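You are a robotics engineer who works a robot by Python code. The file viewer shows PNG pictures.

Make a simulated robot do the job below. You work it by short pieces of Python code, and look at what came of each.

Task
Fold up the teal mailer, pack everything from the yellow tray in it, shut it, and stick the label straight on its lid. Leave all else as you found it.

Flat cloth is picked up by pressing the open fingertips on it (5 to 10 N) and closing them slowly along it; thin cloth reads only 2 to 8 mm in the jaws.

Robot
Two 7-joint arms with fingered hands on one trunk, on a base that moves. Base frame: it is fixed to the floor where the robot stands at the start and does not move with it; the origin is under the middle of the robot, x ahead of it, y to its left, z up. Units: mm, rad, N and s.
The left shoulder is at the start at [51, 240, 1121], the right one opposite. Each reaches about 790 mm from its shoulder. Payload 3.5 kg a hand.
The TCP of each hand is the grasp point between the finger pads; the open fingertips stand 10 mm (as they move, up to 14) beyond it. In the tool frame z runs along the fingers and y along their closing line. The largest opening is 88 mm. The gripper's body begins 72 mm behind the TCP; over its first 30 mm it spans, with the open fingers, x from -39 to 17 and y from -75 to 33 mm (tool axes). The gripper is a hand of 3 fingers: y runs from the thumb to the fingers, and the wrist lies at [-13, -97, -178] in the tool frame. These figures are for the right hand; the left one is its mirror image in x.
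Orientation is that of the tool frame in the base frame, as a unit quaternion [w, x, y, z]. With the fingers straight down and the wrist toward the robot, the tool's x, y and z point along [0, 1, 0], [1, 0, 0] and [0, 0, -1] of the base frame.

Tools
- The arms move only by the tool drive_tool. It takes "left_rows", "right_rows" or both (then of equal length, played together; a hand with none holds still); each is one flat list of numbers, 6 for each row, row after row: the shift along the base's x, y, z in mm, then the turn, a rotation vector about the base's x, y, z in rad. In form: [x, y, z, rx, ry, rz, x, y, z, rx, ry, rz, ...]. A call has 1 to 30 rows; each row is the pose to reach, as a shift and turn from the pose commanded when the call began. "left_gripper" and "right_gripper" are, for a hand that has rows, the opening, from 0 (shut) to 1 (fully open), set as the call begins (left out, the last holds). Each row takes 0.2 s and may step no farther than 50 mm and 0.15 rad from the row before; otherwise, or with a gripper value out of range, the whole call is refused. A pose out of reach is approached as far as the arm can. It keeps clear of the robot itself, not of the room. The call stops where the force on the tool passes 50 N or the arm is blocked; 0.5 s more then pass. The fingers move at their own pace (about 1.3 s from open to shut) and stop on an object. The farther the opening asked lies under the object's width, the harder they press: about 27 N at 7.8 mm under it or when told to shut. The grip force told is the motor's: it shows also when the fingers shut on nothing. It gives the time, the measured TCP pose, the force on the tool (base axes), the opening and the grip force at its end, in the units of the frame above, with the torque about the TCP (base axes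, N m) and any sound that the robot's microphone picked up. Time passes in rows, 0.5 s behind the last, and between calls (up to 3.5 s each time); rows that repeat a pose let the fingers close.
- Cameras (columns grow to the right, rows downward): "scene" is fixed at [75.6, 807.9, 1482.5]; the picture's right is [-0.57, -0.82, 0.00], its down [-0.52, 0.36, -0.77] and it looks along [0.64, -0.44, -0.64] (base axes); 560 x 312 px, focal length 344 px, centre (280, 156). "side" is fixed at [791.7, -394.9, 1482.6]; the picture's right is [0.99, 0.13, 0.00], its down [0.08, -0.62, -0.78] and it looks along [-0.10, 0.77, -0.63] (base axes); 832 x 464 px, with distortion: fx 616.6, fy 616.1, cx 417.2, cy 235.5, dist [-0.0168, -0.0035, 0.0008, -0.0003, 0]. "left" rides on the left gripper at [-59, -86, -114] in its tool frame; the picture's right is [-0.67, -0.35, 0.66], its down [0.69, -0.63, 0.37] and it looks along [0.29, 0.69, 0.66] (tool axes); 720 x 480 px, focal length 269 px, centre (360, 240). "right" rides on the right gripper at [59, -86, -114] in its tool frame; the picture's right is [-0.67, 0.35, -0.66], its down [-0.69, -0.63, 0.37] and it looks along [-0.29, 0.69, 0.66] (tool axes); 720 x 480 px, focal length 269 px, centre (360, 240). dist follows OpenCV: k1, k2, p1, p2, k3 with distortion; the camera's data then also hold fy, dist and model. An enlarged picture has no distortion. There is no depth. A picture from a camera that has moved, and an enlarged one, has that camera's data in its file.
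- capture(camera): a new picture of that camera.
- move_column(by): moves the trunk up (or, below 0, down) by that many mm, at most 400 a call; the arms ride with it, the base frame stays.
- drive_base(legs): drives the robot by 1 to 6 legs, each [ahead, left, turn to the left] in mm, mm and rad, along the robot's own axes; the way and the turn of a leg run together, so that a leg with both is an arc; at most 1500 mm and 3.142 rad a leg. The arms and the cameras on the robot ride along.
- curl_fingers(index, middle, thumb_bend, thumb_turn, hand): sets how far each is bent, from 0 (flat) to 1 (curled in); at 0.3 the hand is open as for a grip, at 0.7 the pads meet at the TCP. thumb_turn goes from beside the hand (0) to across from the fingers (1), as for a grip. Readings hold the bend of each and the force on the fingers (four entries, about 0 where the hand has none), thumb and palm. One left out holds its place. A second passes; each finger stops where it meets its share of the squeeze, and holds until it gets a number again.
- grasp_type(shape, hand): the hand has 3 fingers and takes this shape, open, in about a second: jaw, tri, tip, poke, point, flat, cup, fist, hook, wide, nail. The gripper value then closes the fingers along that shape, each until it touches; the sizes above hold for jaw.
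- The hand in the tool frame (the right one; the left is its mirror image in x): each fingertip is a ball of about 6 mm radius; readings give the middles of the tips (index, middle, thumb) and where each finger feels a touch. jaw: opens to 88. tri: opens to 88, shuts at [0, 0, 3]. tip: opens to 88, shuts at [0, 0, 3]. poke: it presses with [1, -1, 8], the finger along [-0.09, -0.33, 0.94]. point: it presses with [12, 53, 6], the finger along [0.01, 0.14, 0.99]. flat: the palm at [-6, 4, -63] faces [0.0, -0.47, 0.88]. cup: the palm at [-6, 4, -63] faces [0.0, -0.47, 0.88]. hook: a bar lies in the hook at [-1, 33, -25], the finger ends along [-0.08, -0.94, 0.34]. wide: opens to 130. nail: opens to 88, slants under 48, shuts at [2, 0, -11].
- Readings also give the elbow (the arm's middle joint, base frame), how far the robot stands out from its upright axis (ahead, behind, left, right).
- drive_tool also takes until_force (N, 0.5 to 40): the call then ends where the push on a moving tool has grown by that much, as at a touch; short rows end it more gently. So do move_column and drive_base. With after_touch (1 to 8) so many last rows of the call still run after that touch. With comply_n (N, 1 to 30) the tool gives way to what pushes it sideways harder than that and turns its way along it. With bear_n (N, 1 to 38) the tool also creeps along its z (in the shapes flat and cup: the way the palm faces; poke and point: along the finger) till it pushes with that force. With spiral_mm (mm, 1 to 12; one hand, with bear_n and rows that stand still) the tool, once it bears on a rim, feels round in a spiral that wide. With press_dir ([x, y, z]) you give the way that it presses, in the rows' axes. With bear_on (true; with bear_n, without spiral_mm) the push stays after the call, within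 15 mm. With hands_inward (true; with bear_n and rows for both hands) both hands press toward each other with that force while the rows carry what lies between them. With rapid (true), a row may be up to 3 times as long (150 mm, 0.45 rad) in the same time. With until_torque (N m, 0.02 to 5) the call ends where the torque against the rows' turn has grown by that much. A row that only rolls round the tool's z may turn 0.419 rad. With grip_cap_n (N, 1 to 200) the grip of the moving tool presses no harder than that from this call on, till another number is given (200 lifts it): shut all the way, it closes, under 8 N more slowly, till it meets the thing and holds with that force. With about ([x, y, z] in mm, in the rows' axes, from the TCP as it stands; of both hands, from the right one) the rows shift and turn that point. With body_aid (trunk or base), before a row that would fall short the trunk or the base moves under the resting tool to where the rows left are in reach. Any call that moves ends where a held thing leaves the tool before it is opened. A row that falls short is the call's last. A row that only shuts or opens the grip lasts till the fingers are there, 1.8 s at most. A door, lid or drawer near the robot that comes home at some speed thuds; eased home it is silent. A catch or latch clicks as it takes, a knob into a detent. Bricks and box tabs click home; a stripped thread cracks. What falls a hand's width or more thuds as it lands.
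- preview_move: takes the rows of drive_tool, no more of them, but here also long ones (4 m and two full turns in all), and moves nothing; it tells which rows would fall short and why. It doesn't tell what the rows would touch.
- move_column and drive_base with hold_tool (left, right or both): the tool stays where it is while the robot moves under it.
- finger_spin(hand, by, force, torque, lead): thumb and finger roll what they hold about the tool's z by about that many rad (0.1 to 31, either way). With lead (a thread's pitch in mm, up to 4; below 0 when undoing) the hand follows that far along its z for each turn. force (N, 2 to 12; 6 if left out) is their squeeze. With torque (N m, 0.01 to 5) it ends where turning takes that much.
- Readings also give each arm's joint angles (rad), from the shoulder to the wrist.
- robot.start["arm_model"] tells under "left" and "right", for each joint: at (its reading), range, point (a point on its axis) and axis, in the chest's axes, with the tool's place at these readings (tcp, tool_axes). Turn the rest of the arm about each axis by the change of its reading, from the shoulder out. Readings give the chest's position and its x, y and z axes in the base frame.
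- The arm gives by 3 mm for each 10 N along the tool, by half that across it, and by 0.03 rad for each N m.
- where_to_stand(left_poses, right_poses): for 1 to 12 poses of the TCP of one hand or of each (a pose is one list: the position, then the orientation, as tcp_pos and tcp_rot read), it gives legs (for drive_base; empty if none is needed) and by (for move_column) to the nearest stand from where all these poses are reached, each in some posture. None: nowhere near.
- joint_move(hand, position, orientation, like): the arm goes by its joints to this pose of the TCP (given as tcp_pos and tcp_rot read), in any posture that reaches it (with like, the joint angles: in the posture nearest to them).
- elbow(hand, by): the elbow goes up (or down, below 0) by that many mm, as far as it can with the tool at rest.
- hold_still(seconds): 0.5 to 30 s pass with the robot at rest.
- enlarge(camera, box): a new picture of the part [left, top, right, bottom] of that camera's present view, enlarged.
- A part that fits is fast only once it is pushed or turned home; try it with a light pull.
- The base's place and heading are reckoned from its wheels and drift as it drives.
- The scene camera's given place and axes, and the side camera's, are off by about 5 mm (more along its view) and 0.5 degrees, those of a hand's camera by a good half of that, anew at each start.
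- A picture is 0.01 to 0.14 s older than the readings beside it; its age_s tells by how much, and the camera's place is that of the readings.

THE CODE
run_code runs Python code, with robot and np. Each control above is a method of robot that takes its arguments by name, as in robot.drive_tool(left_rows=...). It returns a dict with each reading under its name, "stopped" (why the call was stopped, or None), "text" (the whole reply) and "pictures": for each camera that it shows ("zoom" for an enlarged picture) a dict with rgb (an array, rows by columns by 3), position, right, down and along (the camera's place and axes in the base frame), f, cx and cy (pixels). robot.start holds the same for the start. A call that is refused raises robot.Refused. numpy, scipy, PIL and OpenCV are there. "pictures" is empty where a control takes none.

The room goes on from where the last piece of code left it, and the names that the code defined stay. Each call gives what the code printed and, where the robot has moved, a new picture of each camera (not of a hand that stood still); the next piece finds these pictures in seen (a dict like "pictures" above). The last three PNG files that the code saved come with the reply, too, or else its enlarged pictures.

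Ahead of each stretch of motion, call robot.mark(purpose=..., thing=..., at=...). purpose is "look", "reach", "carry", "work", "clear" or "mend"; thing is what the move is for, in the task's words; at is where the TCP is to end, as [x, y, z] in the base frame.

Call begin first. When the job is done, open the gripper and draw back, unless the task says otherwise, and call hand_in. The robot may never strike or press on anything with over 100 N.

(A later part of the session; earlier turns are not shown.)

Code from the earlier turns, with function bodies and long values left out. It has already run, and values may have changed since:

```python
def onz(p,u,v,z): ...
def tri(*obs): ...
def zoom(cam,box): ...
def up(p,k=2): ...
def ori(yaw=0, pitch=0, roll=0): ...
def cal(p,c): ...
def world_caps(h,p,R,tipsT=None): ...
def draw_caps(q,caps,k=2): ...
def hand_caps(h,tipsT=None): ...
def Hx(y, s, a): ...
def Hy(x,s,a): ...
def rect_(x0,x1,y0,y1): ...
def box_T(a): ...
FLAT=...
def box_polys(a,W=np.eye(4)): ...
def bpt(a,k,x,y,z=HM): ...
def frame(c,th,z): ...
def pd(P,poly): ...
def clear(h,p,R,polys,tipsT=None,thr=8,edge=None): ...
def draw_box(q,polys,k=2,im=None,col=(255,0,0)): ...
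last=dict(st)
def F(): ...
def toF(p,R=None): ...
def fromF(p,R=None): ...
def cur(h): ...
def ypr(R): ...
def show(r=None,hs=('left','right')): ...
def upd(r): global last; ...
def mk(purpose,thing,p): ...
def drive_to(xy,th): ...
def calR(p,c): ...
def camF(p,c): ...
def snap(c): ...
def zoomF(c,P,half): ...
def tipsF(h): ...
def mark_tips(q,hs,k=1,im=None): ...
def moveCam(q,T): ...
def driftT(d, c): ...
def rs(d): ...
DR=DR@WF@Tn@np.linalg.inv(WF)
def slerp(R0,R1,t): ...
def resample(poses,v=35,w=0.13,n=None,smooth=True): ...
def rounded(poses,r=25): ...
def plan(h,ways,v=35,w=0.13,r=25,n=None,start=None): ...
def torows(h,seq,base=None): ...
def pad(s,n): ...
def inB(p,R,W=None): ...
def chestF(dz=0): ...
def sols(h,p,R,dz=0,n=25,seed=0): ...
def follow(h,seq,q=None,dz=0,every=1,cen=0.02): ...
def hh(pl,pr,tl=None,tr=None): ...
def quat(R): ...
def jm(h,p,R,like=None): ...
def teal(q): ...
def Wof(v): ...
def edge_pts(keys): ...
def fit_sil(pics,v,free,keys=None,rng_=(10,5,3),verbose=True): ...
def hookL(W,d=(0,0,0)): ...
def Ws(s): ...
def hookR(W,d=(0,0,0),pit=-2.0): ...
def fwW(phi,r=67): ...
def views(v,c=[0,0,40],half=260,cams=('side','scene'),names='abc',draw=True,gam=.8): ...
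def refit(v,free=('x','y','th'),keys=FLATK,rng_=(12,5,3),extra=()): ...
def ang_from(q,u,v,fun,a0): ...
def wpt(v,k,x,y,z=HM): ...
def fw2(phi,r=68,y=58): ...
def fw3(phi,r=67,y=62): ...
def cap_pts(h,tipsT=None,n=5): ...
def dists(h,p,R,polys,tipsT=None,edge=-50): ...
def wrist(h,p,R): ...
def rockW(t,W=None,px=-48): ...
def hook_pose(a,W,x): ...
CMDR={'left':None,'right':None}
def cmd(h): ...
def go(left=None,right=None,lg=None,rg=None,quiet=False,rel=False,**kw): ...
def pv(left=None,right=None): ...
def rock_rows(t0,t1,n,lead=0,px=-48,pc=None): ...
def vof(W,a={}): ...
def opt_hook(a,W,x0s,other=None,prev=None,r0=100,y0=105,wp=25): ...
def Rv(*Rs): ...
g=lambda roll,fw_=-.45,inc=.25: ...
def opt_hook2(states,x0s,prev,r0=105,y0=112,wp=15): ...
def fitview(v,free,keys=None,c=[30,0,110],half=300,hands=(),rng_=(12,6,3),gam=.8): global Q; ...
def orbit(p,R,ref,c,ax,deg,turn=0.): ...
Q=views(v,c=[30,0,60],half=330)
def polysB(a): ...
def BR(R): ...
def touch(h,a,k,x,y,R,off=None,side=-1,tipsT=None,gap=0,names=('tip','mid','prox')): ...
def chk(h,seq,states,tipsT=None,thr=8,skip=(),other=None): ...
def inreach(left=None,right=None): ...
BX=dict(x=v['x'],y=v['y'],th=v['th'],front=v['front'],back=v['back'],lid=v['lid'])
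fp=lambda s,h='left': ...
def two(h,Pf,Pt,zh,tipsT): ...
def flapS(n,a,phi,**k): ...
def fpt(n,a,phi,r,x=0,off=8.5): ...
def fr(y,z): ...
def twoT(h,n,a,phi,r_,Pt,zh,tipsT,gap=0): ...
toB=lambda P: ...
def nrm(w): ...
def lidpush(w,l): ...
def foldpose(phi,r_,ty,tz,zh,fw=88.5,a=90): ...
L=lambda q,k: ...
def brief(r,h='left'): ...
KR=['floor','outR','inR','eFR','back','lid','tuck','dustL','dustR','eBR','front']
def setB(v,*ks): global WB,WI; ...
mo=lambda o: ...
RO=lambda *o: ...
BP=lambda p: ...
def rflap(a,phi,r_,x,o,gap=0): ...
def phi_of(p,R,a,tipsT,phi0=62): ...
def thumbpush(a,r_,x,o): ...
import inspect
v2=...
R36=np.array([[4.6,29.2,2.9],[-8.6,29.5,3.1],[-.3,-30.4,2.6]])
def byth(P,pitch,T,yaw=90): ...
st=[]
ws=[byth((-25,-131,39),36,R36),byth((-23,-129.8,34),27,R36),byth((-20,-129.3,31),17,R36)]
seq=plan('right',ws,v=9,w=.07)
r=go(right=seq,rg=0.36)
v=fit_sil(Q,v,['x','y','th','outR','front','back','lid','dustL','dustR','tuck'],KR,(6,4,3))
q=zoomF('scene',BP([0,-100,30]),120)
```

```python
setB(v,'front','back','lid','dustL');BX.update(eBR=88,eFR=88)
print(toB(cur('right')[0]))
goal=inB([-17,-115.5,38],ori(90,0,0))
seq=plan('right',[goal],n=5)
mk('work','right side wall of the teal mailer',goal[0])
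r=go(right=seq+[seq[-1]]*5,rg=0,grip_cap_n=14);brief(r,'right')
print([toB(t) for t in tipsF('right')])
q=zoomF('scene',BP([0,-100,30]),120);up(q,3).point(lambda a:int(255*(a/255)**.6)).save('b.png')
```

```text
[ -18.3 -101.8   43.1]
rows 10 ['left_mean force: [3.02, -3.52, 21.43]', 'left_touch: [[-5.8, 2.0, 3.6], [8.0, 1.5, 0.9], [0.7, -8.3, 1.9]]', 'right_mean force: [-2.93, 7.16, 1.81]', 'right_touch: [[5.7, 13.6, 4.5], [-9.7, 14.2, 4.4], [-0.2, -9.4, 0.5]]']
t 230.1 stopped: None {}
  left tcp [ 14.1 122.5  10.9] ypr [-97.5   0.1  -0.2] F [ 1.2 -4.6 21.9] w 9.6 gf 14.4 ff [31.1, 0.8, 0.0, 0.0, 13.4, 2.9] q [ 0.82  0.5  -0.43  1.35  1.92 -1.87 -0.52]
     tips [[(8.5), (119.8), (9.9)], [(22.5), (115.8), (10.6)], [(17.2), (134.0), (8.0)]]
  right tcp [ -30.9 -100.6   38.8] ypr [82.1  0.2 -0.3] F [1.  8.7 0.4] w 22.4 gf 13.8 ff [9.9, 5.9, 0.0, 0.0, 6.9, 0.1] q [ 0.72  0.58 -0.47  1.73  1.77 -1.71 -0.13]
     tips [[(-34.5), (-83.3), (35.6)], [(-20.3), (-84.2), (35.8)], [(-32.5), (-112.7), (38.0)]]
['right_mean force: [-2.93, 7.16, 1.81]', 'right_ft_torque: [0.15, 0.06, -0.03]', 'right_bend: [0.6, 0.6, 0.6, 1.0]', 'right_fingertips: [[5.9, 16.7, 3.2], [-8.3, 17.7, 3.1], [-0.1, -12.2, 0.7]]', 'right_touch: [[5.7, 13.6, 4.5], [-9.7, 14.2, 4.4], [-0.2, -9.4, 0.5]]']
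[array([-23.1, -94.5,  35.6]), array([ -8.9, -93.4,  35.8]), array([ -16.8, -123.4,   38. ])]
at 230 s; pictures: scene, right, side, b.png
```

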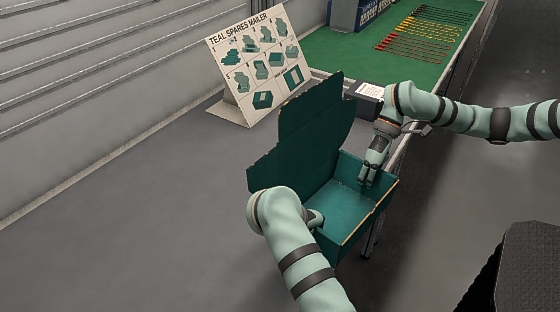

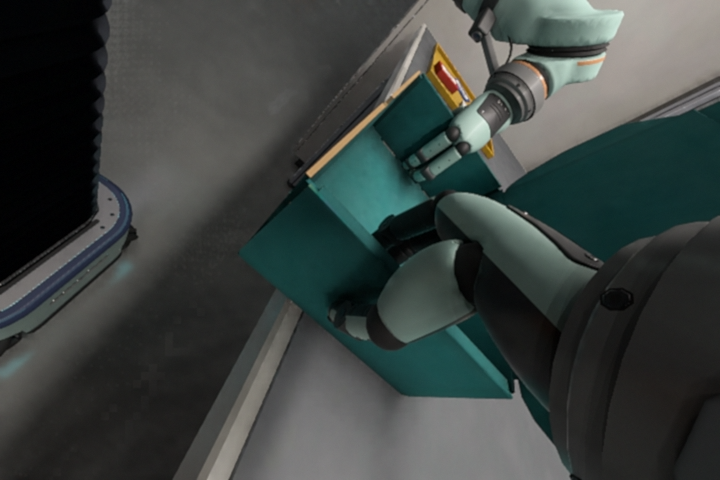

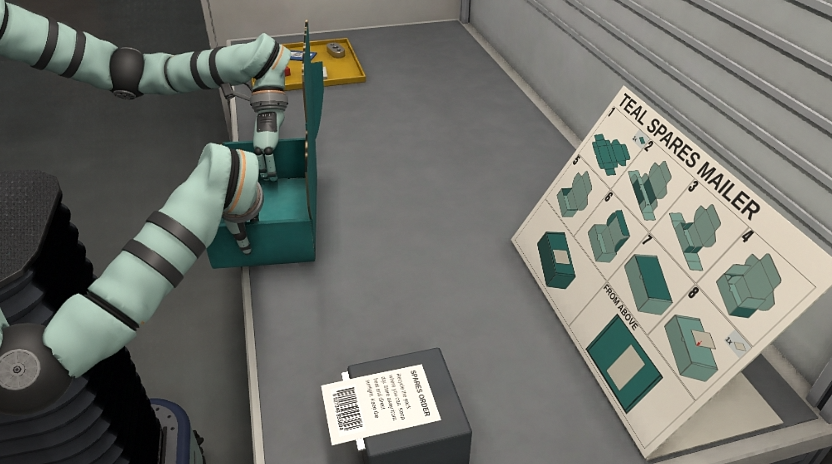

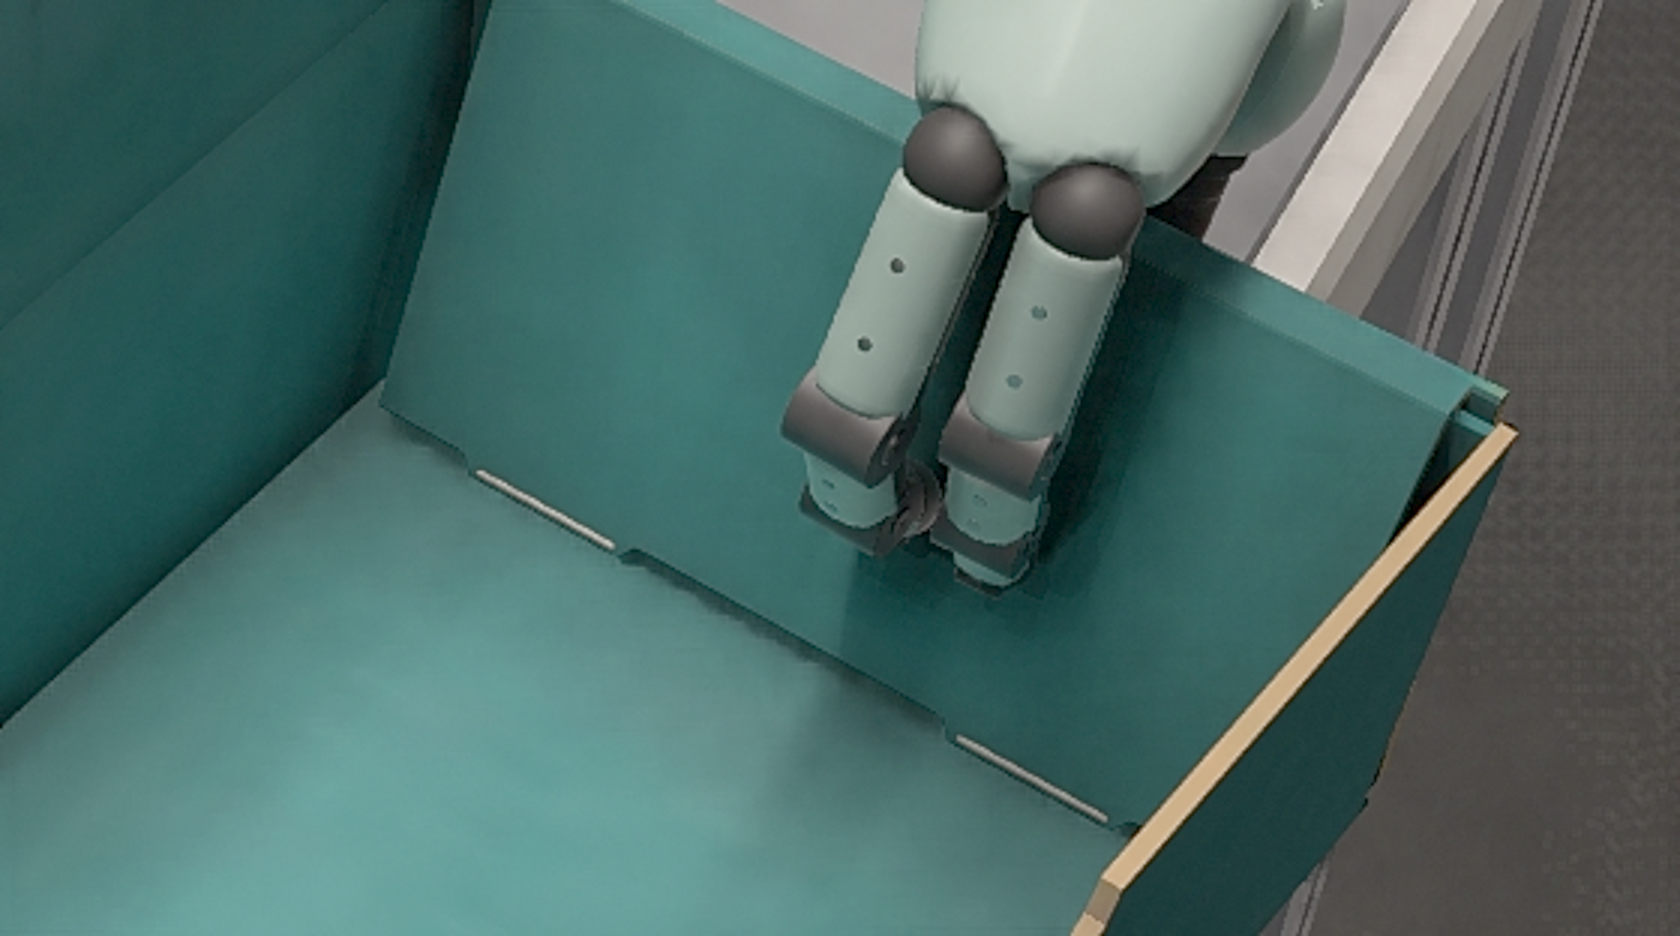

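```python
print(toB(cmd('right')[0]),toB(cur('right')[0]))
r=upd(robot.drive_tool(right_rows=[0,0,0,0,0,0]*8,right_gripper=0,grip_cap_n=30));show(r);brief(r,'right')
print([toB(t) for t in tipsF('right')])
q=zoomF('scene',BP([0,-100,30]),120);up(q,3).point(lambda a:int(255*(a/255)**.6)).save('b.png')
```

```text
[ -17.3 -114.7   38.5] [ -17.  -111.2   38.8]
t 232.2 stopped: None {}
  left tcp [ 14.1 122.5  10.8] ypr [-97.4  -0.1  -0.5] F [ 1.1 -1.  22.4] w 9.6 gf 13.9 ff [29.9, 0.7, 0.1, 0.0, 14.5, 2.7] q [ 0.82  0.5  -0.42  1.35  1.92 -1.87 -0.52]
     tips [[(8.5), (119.8), (9.8)], [(21.9), (115.6), (11.8)], [(17.1), (134.0), (8.0)]]
  right tcp [ -32.1 -104.8   37.9] ypr [82.  -0.  -0.2] F [-1.  -1.1  0.2] w 11.1 gf 18.6 ff [8.3, 3.5, 0.0, 0.1, 12.8, 0.1] q [ 0.71  0.59 -0.47  1.73  1.77 -1.72 -0.13]
     tips [[(-37.5), (-96.5), (35.6)], [(-21.9), (-98.2), (37.1)], [(-33.5), (-114.0), (36.8)]]
['right_mean force: [-1.47, 4.92, 1.27]', 'right_ft_torque: [-0.02, 0.04, -0.03]', 'right_bend: [0.7, 0.7, 0.65, 1.0]', 'right_fingertips: [[6.5, 7.5, 2.2], [-9.2, 7.9, 0.8], [0.1, -9.3, 1.1]]', 'right_touch: [[6.2, 4.1, 2.1], [-8.5, 4.2, 0.8], [-0.3, -4.4, 1.2]]']
[array([ -24.1, -108. ,   35.6]), array([  -8.4, -107.5,   37.1]), array([ -17.6, -124.8,   36.8])]
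at 232 s; pictures: scene, right, side, b.png
```

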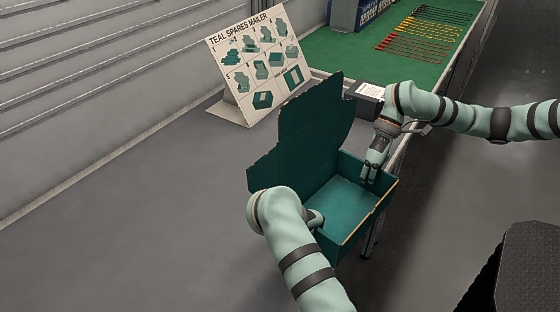

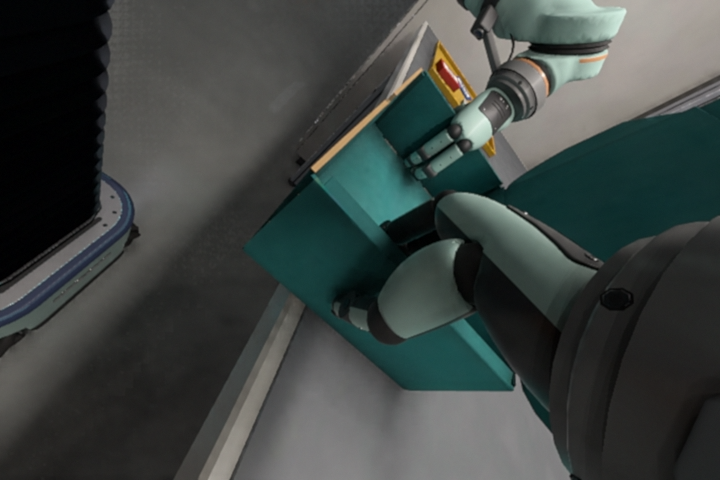

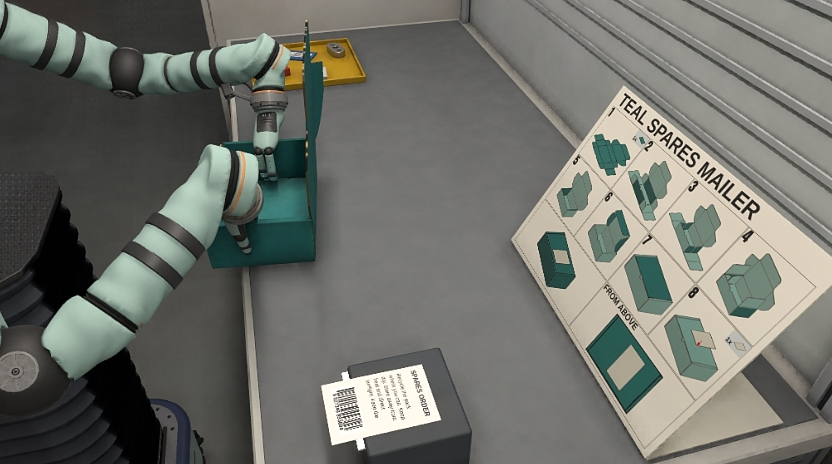

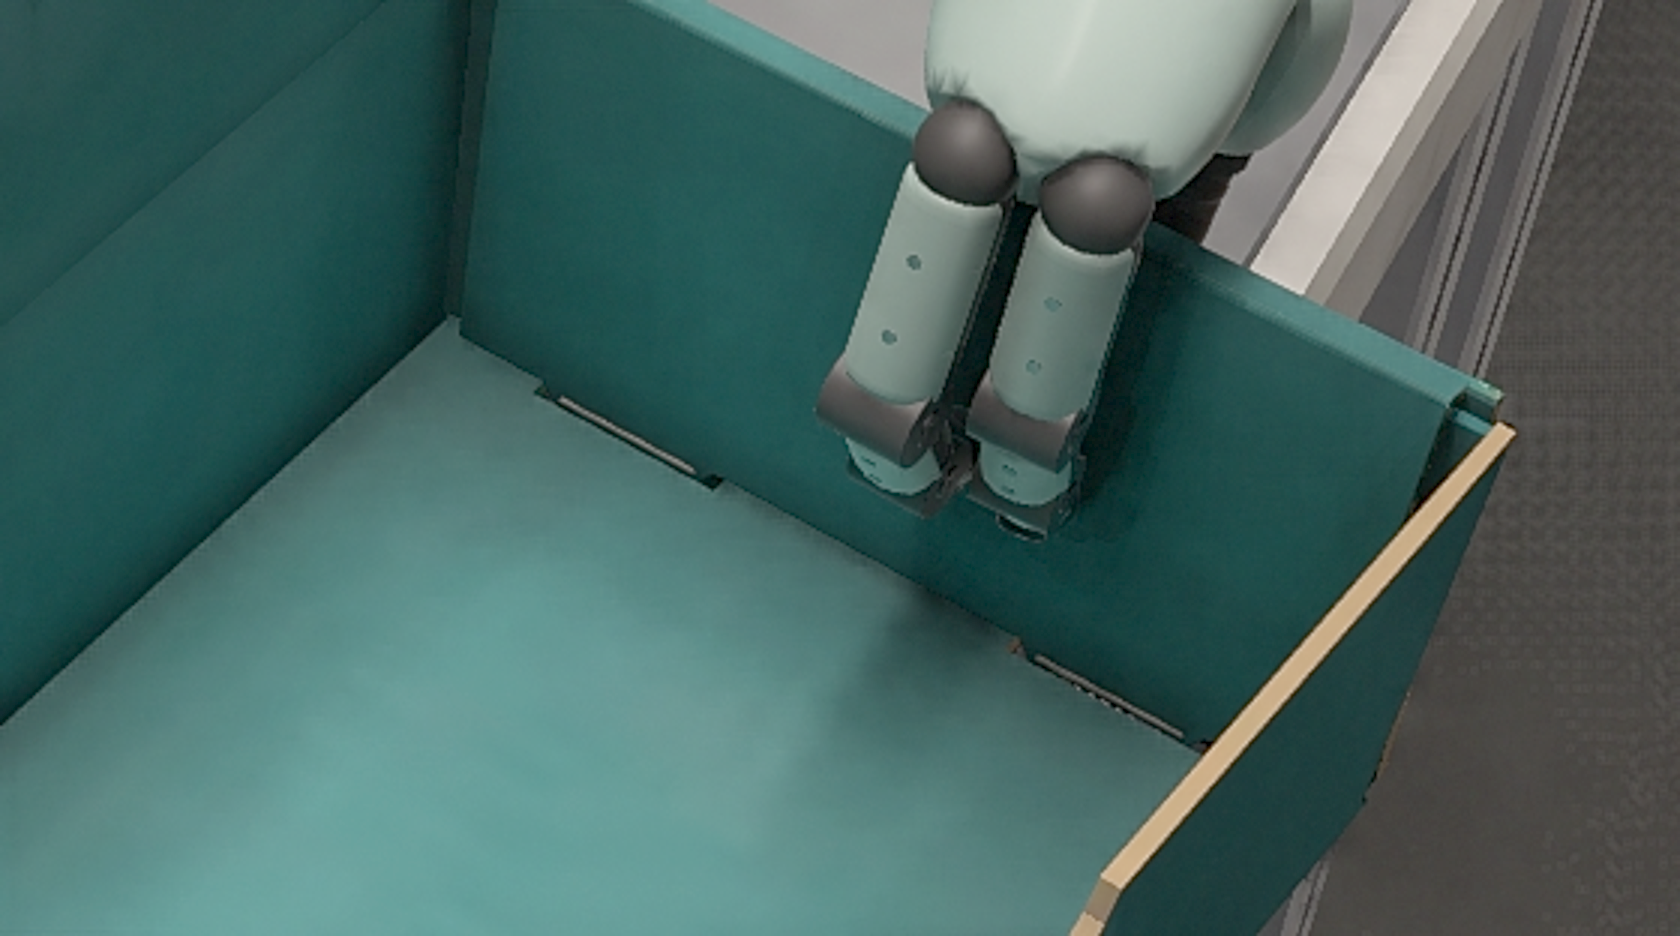

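```python
mk('work','right side wall of the teal mailer',BP([-17,-115,25]))
r=upd(robot.drive_tool(right_rows=[0,0,0,0,0,0]*4,right_gripper=0,grip_cap_n=14,bear_n=14));CMDR['right']=None;show(r);brief(r,'right')
print([toB(t) for t in tipsF('right')])
q=zoomF('scene',BP([0,-100,30]),120);up(q,3).point(lambda a:int(255*(a/255)**.6)).save('b.png')
```

```text
t 233.5 stopped: None {'heard': 'click, click'}
  left tcp [ 14.  122.3  10.8] ypr [-97.4  -0.   -0.3] F [ 2.  -0.1 23. ] w 9.6 gf 14.0 ff [30.5, 0.5, 0.1, 0.1, 15.3, 2.7] q [ 0.82  0.5  -0.42  1.34  1.92 -1.87 -0.52]
     tips [[(8.6), (120.6), (9.7)], [(21.8), (115.5), (11.8)], [(17.0), (133.8), (8.0)]]
  right tcp [ -30.6 -103.3   35.9] ypr [82.   0.1 -0.4] F [ 0.2 -0.9 12.1] w 10.4 gf 14.8 ff [7.0, 5.0, 0.1, 0.0, 12.4, 0.1] q [ 0.71  0.58 -0.47  1.72  1.76 -1.71 -0.14]
     tips [[(-34.6), (-95.9), (33.7)], [(-20.4), (-98.1), (34.6)], [(-32.0), (-113.1), (34.3)]]
['right_mean force: [-0.89, -1.6, 10.53]', 'right_ft_torque: [0.01, 0.01, 0.03]', 'right_bend: [0.7, 0.71, 0.65, 1.0]', 'right_fingertips: [[5.0, 6.8, 2.1], [-9.4, 6.6, 1.3], [0.0, -9.9, 1.6]]', 'right_touch: [[5.0, 3.2, 2.0], [-8.9, 2.4, 1.1], [0.7, -5.8, 1.5]]', 'heard: click, click']
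[array([ -21.4, -107.1,   33.7]), array([  -7. , -107.1,   34.6]), array([ -16.2, -123.7,   34.3])]
at 233 s; pictures: scene, side, b.png
```

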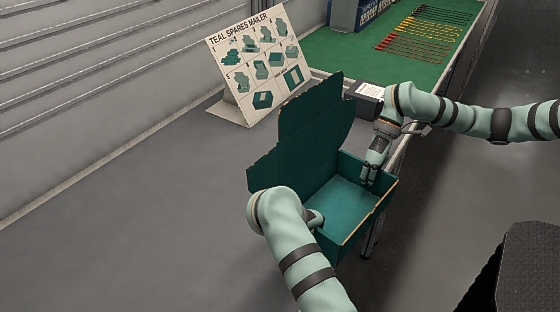

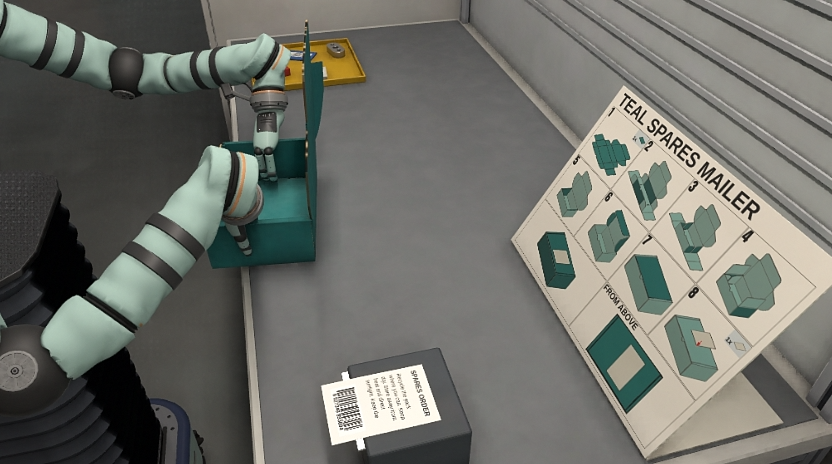

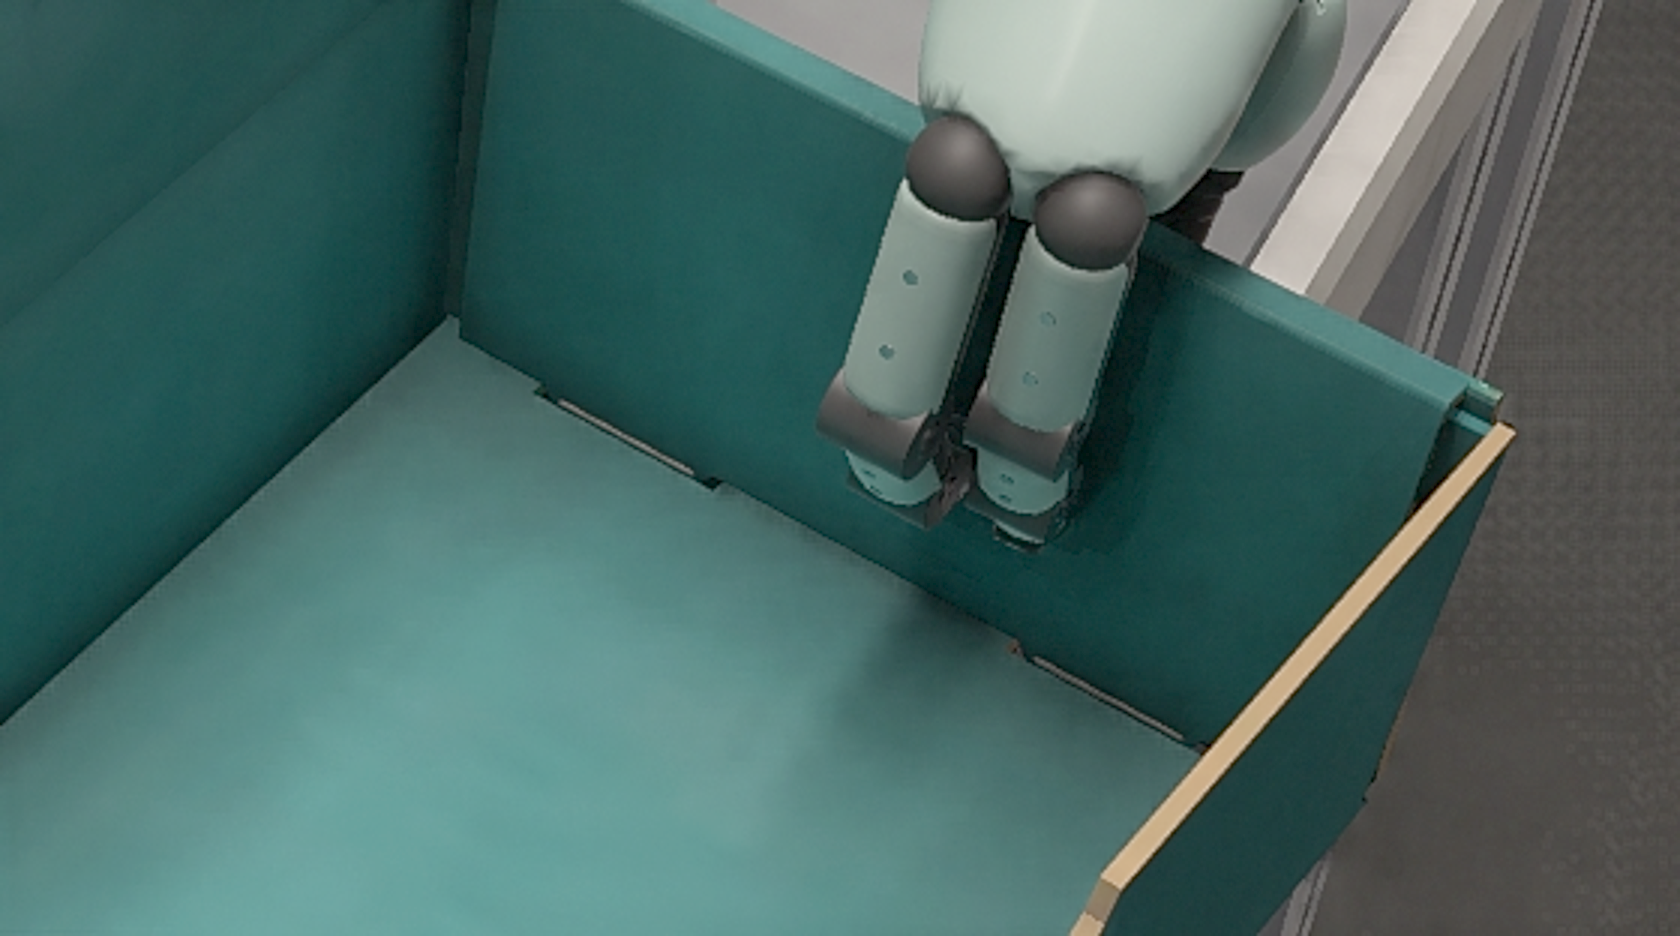

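```python
q=camF(zoom('side',[500,150,832,440]),'side');up(q,2).save('a.png');print(q['rgb'].shape)
q=zoomF('side',[140,620,10],190);up(q,2).save('b.png');Qt=q
q=zoomF('side',[140,-480,70],130);up(q,2).save('c.png');Qd=q
print({k:v for k,v in last.items() if 'stands' in k or 'trunk' in k or 'robot' in k})
print({k:np.round(FLAT[k]).tolist() for k in('lid','tuck','dustL','front')})
```

```text
(461, 832, 3)
{'trunk travel left (down, up)': [-261.0, 194.0], 'robot x, y, heading': [-17.4, 196.1, 0.373], 'stands out': [588.0, 264.0, 414.0, 444.0]}
{'lid': [[155, -110], [305, -110], [305, 110], [155, 110]], 'tuck': [[305, -105], [360, -105], [373, -99], [378, -86], [378, 86], [373, 99], [360, 105], [305, 105]], 'dustL': [[158.0, 110.0], [298.0, 110.0], [274.0, 178.0], [221.0, 178.0], [197.0, 163.0], [176.0, 146.0], [164.0, 130.0], [158.0, 118.0]], 'front': [[-155, -118], [-77, -118], [-77, 118], [-155, 118]]}
at 233 s; pictures: a.png, b.png, c.png
```

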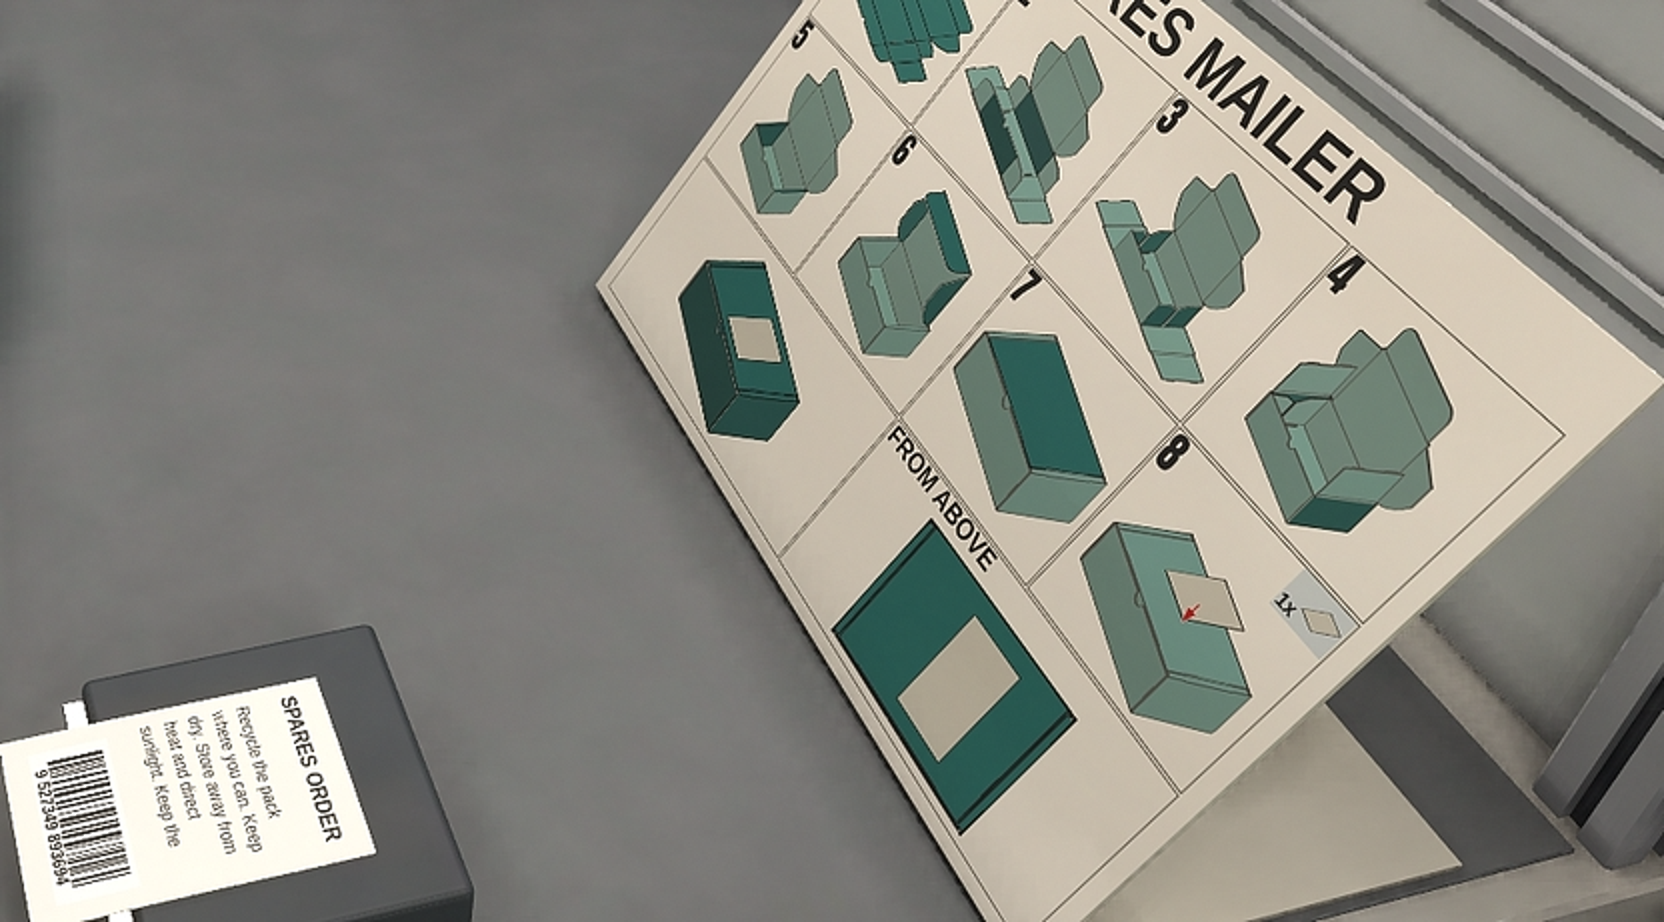

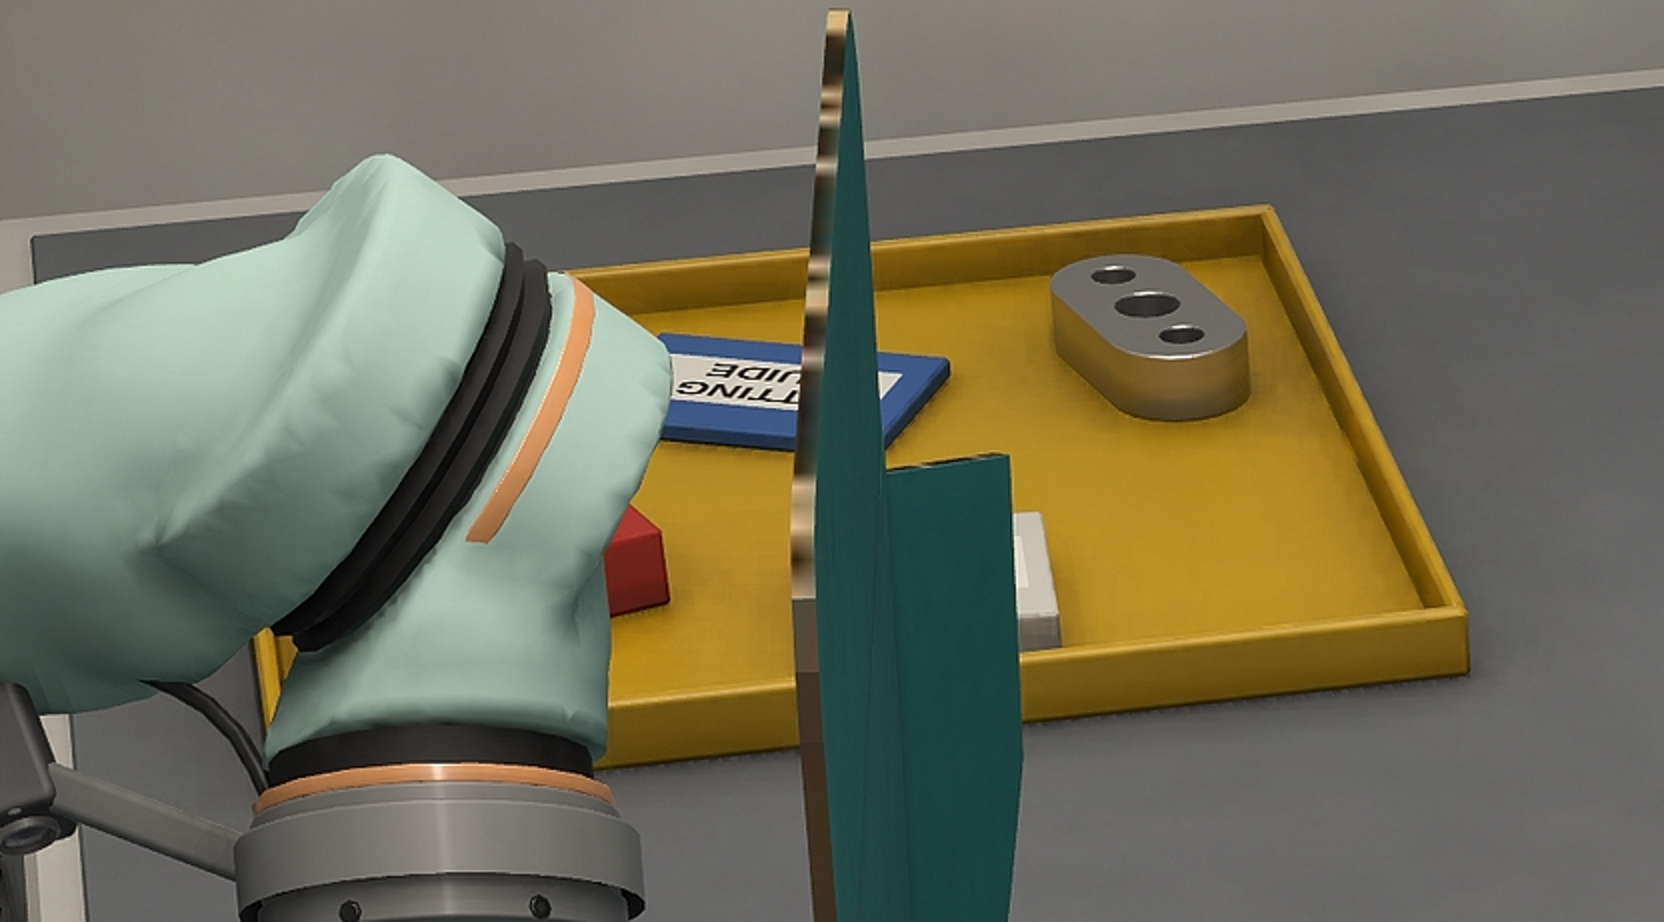

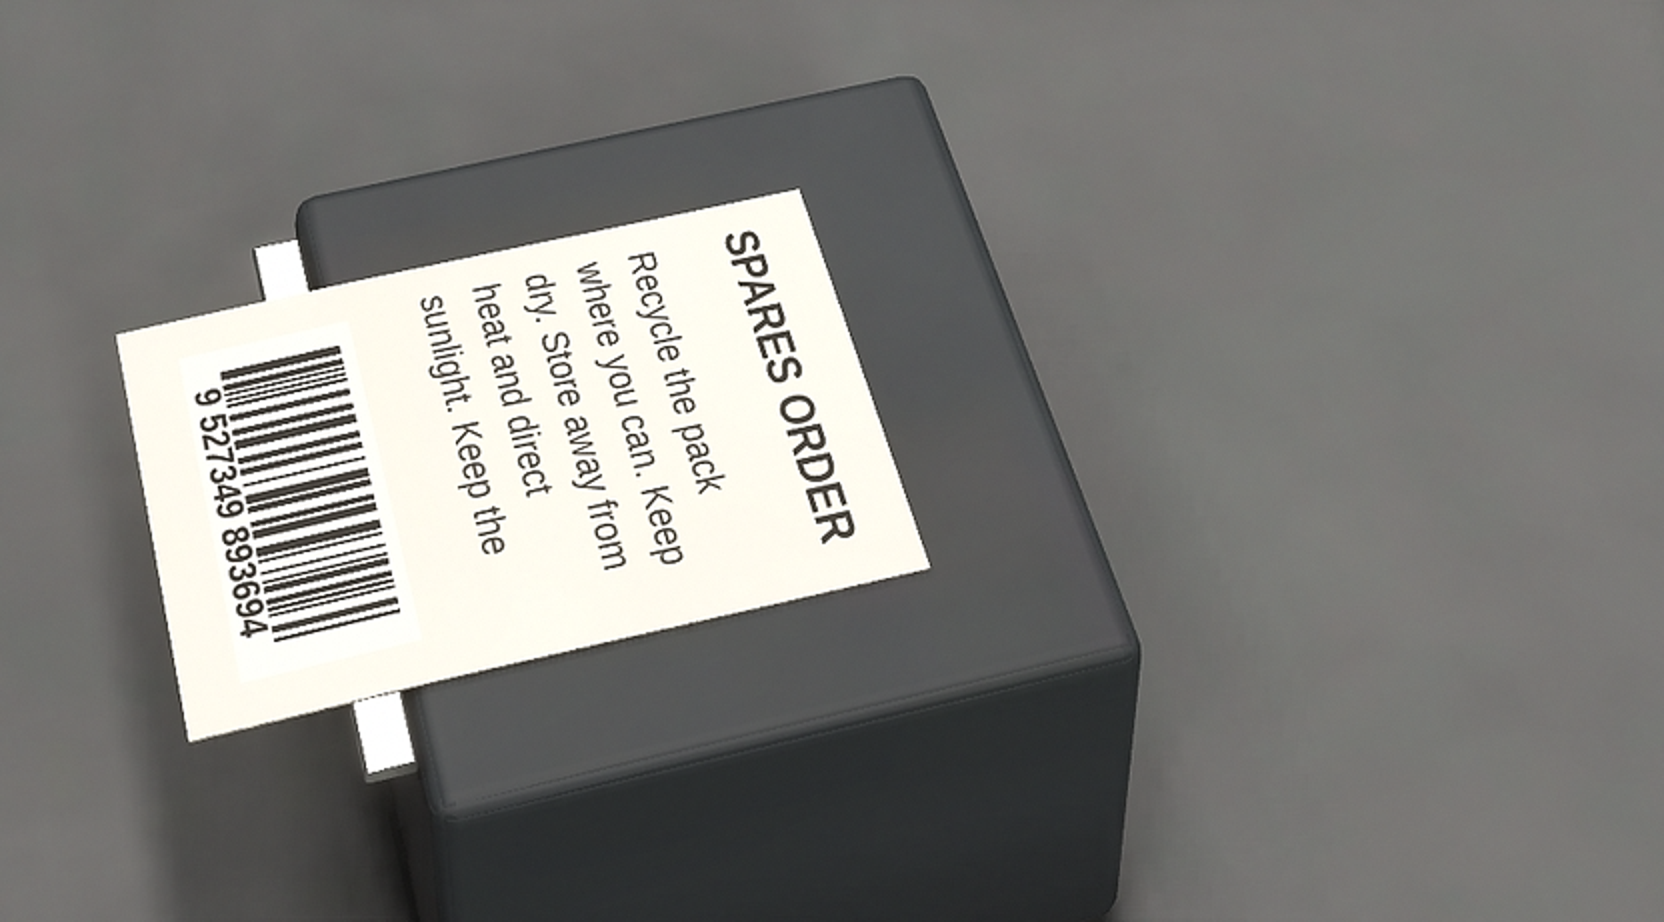

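```python
Qd2=zoomF('scene',[140,-480,70],130);up(Qd2,3).save('a.png')
print(Qd['position'],Qd2['position'],DR)
```

```text
[  25.6283 -857.0513  626.3011] [-166.7654  527.6992  619.2335] [[ 1.      0.0016  0.     -0.9437]
 [-0.0016  1.      0.     -1.9484]
 [ 0.      0.      1.      0.    ]
 [ 0.      0.      0.      1.    ]]
at 233 s; pictures: a.png
```

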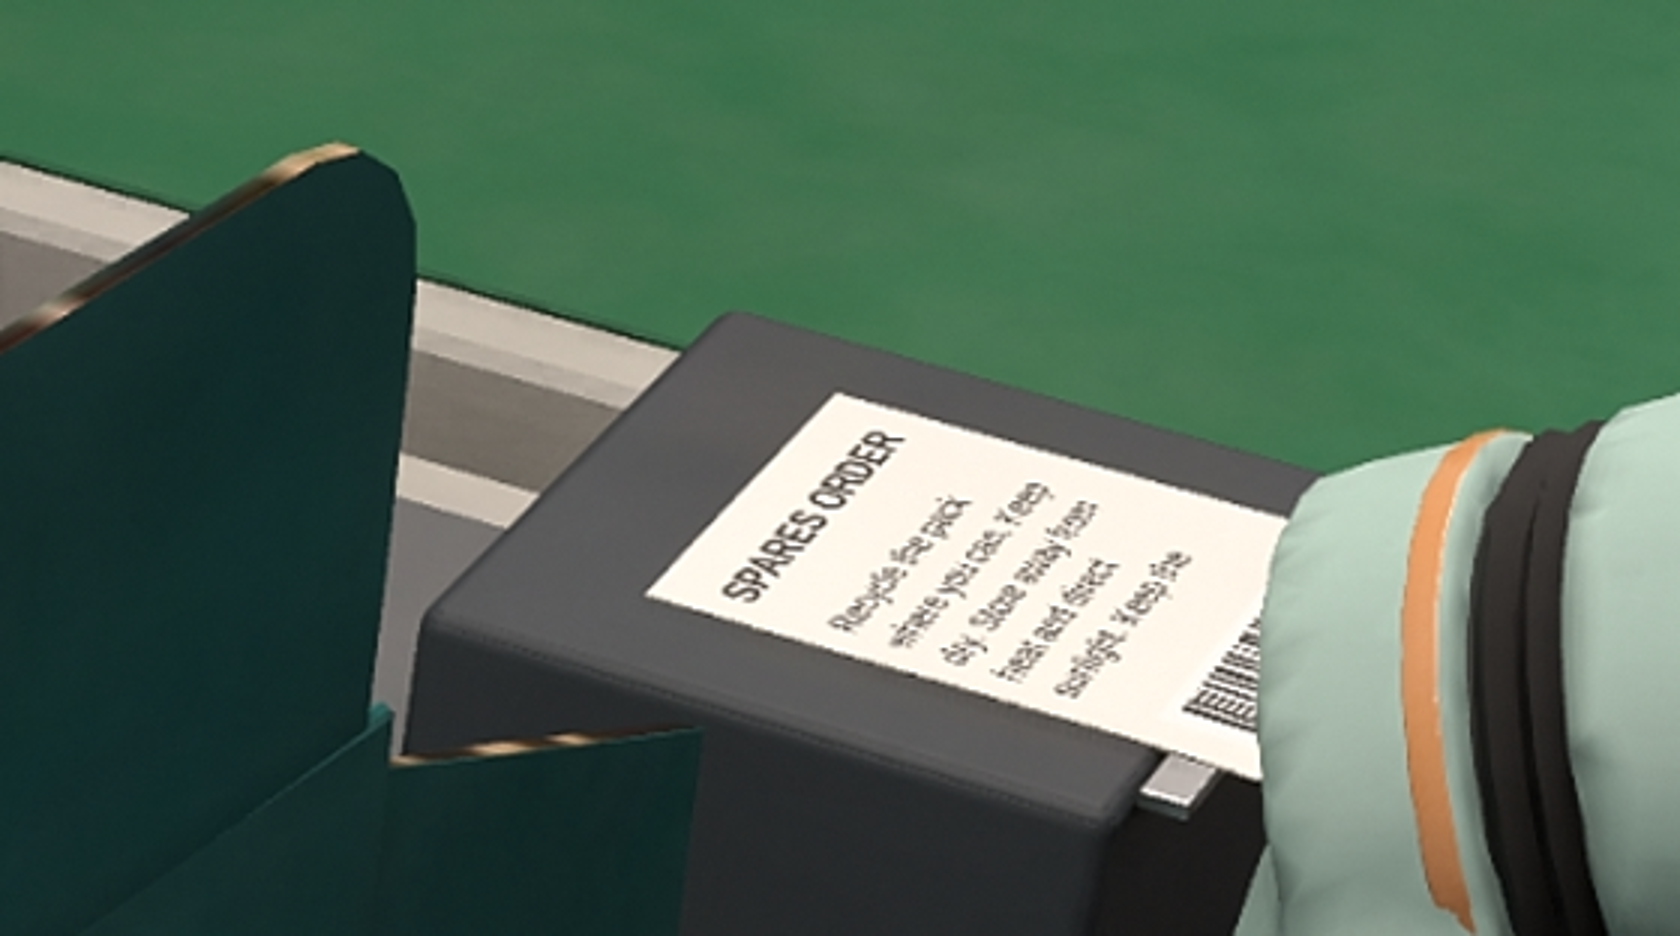

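```python
A,e=tri((Qd,799/2,188/2),(Qd2,644/3,596/3));print('far left',A.round(1),e)
B,e=tri((Qd,930/2,568/2),(Qd2,837/3,392/3));print('far right',B.round(1),e)
z=(A[2]+B[2])/2
LC=[onz(Qd,u/2,v/2,z) for u,v in[(799,188),(930,568),(189,742),(116,334)]]
print(np.round(LC,1),[np.linalg.norm(LC[i]-LC[(i+1)%4]).round(1) for i in range(4)],[np.degrees(np.arctan2(*(LC[i]-LC[(i+1)%4])[1::-1])).round(1) for i in range(4)])
print('disp',[onz(Qd,u/2,v/2,z-1).round(1) for u,v in[(300,200),(917,72),(1138,650),(432,812)]])
print('lip',tri((Qd,254/2,247/2),(Qd2,1187/3,808/3)),[onz(Qd,u/2,v/2,z-5).round(1) for u,v in[(254,247),(366,773),(412,762)]])
print('tray bottom',[onz(Qt,u/2,v/2,0).round(1) for u,v in[(1469,673),(610,768)]])
for zz in(18,20,22,25):print(zz,[onz(Qt,u/2,v/2,zz).round(1) for u,v in[(1466,610),(1270,206),(255,632)]])
for zz in(24,26,28,30):print('fl',zz,[onz(Qt,u/2,v/2,zz).round(1) for u,v in[(1113,275),(1147,304),(1181,334),(1190,357)]])
print([onz(Qt,1192/2,420/2,zz).round(1) for zz in(2,3,4)],onz(Qt,1262/2,255/2,3).round(1))
```

```text
far left [ 150.6 -419.2   75.2] [0.3, 0.3]
far right [ 150.5 -495.9   75.5] [0.2, 0.2]
[[ 150.9 -419.1   75.3]
 [ 150.7 -495.8   75.3]
 [  36.1 -496.5   75.3]
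 [  36.2 -419.9   75.3]] [np.float64(76.6), np.float64(114.6), np.float64(76.6), np.float64(114.7)] [np.float64(89.9), np.float64(0.3), np.float64(-90.0), np.float64(-179.6)]
disp [array([  69.8, -399.5,   74.3]), array([ 177.5, -399. ,   74.3]), array([ 177.2, -517. ,   74.3]), array([  68.7, -516.3,   74.3])]
lip (array([  60.5872, -407.0402,   73.9887]), [0.2, 0.2]) [array([  61. , -404. ,   70.3]), array([  60.8, -505. ,   70.3]), array([  67.7, -505. ,   70.3])]
tray bottom [array([264.6, 493.8,   0. ]), array([ 74.7, 493.1,   0. ])]
18 [array([263.4, 487. ,  18. ]), array([262.9, 733.5,  18. ]), array([  4.8, 541.8,  18. ])]
20 [array([262.7, 482.6,  20. ]), array([262.1, 728.3,  20. ]), array([  4.9, 537.2,  20. ])]
22 [array([261.9, 478.1,  22. ]), array([261.3, 723.1,  22. ]), array([  4.9, 532.6,  22. ])]
25 [array([260.7, 471.5,  25. ]), array([260.1, 715.2,  25. ]), array([  5. , 525.7,  25. ])]
fl 24 [array([216.2, 683.2,  24. ]), array([221.2, 663.1,  24. ]), array([226.1, 642.8,  24. ]), array([225.9, 628.5,  24. ])]
fl 26 [array([215.6, 678.1,  26. ]), array([220.6, 658.1,  26. ]), array([225.4, 637.9,  26. ]), array([225.2, 623.6,  26. ])]
fl 28 [array([214.9, 673. ,  28. ]), array([219.9, 653. ,  28. ]), array([224.8, 632.9,  28. ]), array([224.6, 618.7,  28. ])]
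fl 30 [array([214.3, 667.8,  30. ]), array([219.3, 648. ,  30. ]), array([224.1, 627.9,  30. ]), array([223.9, 613.7,  30. ])]
[array([227.4, 644.5,   2. ]), array([227. , 642.1,   3. ]), array([226.7, 639.7,   4. ])] [261.1 740.7   3. ]
at 233 s; pictures: none, as the robot has not moved
```

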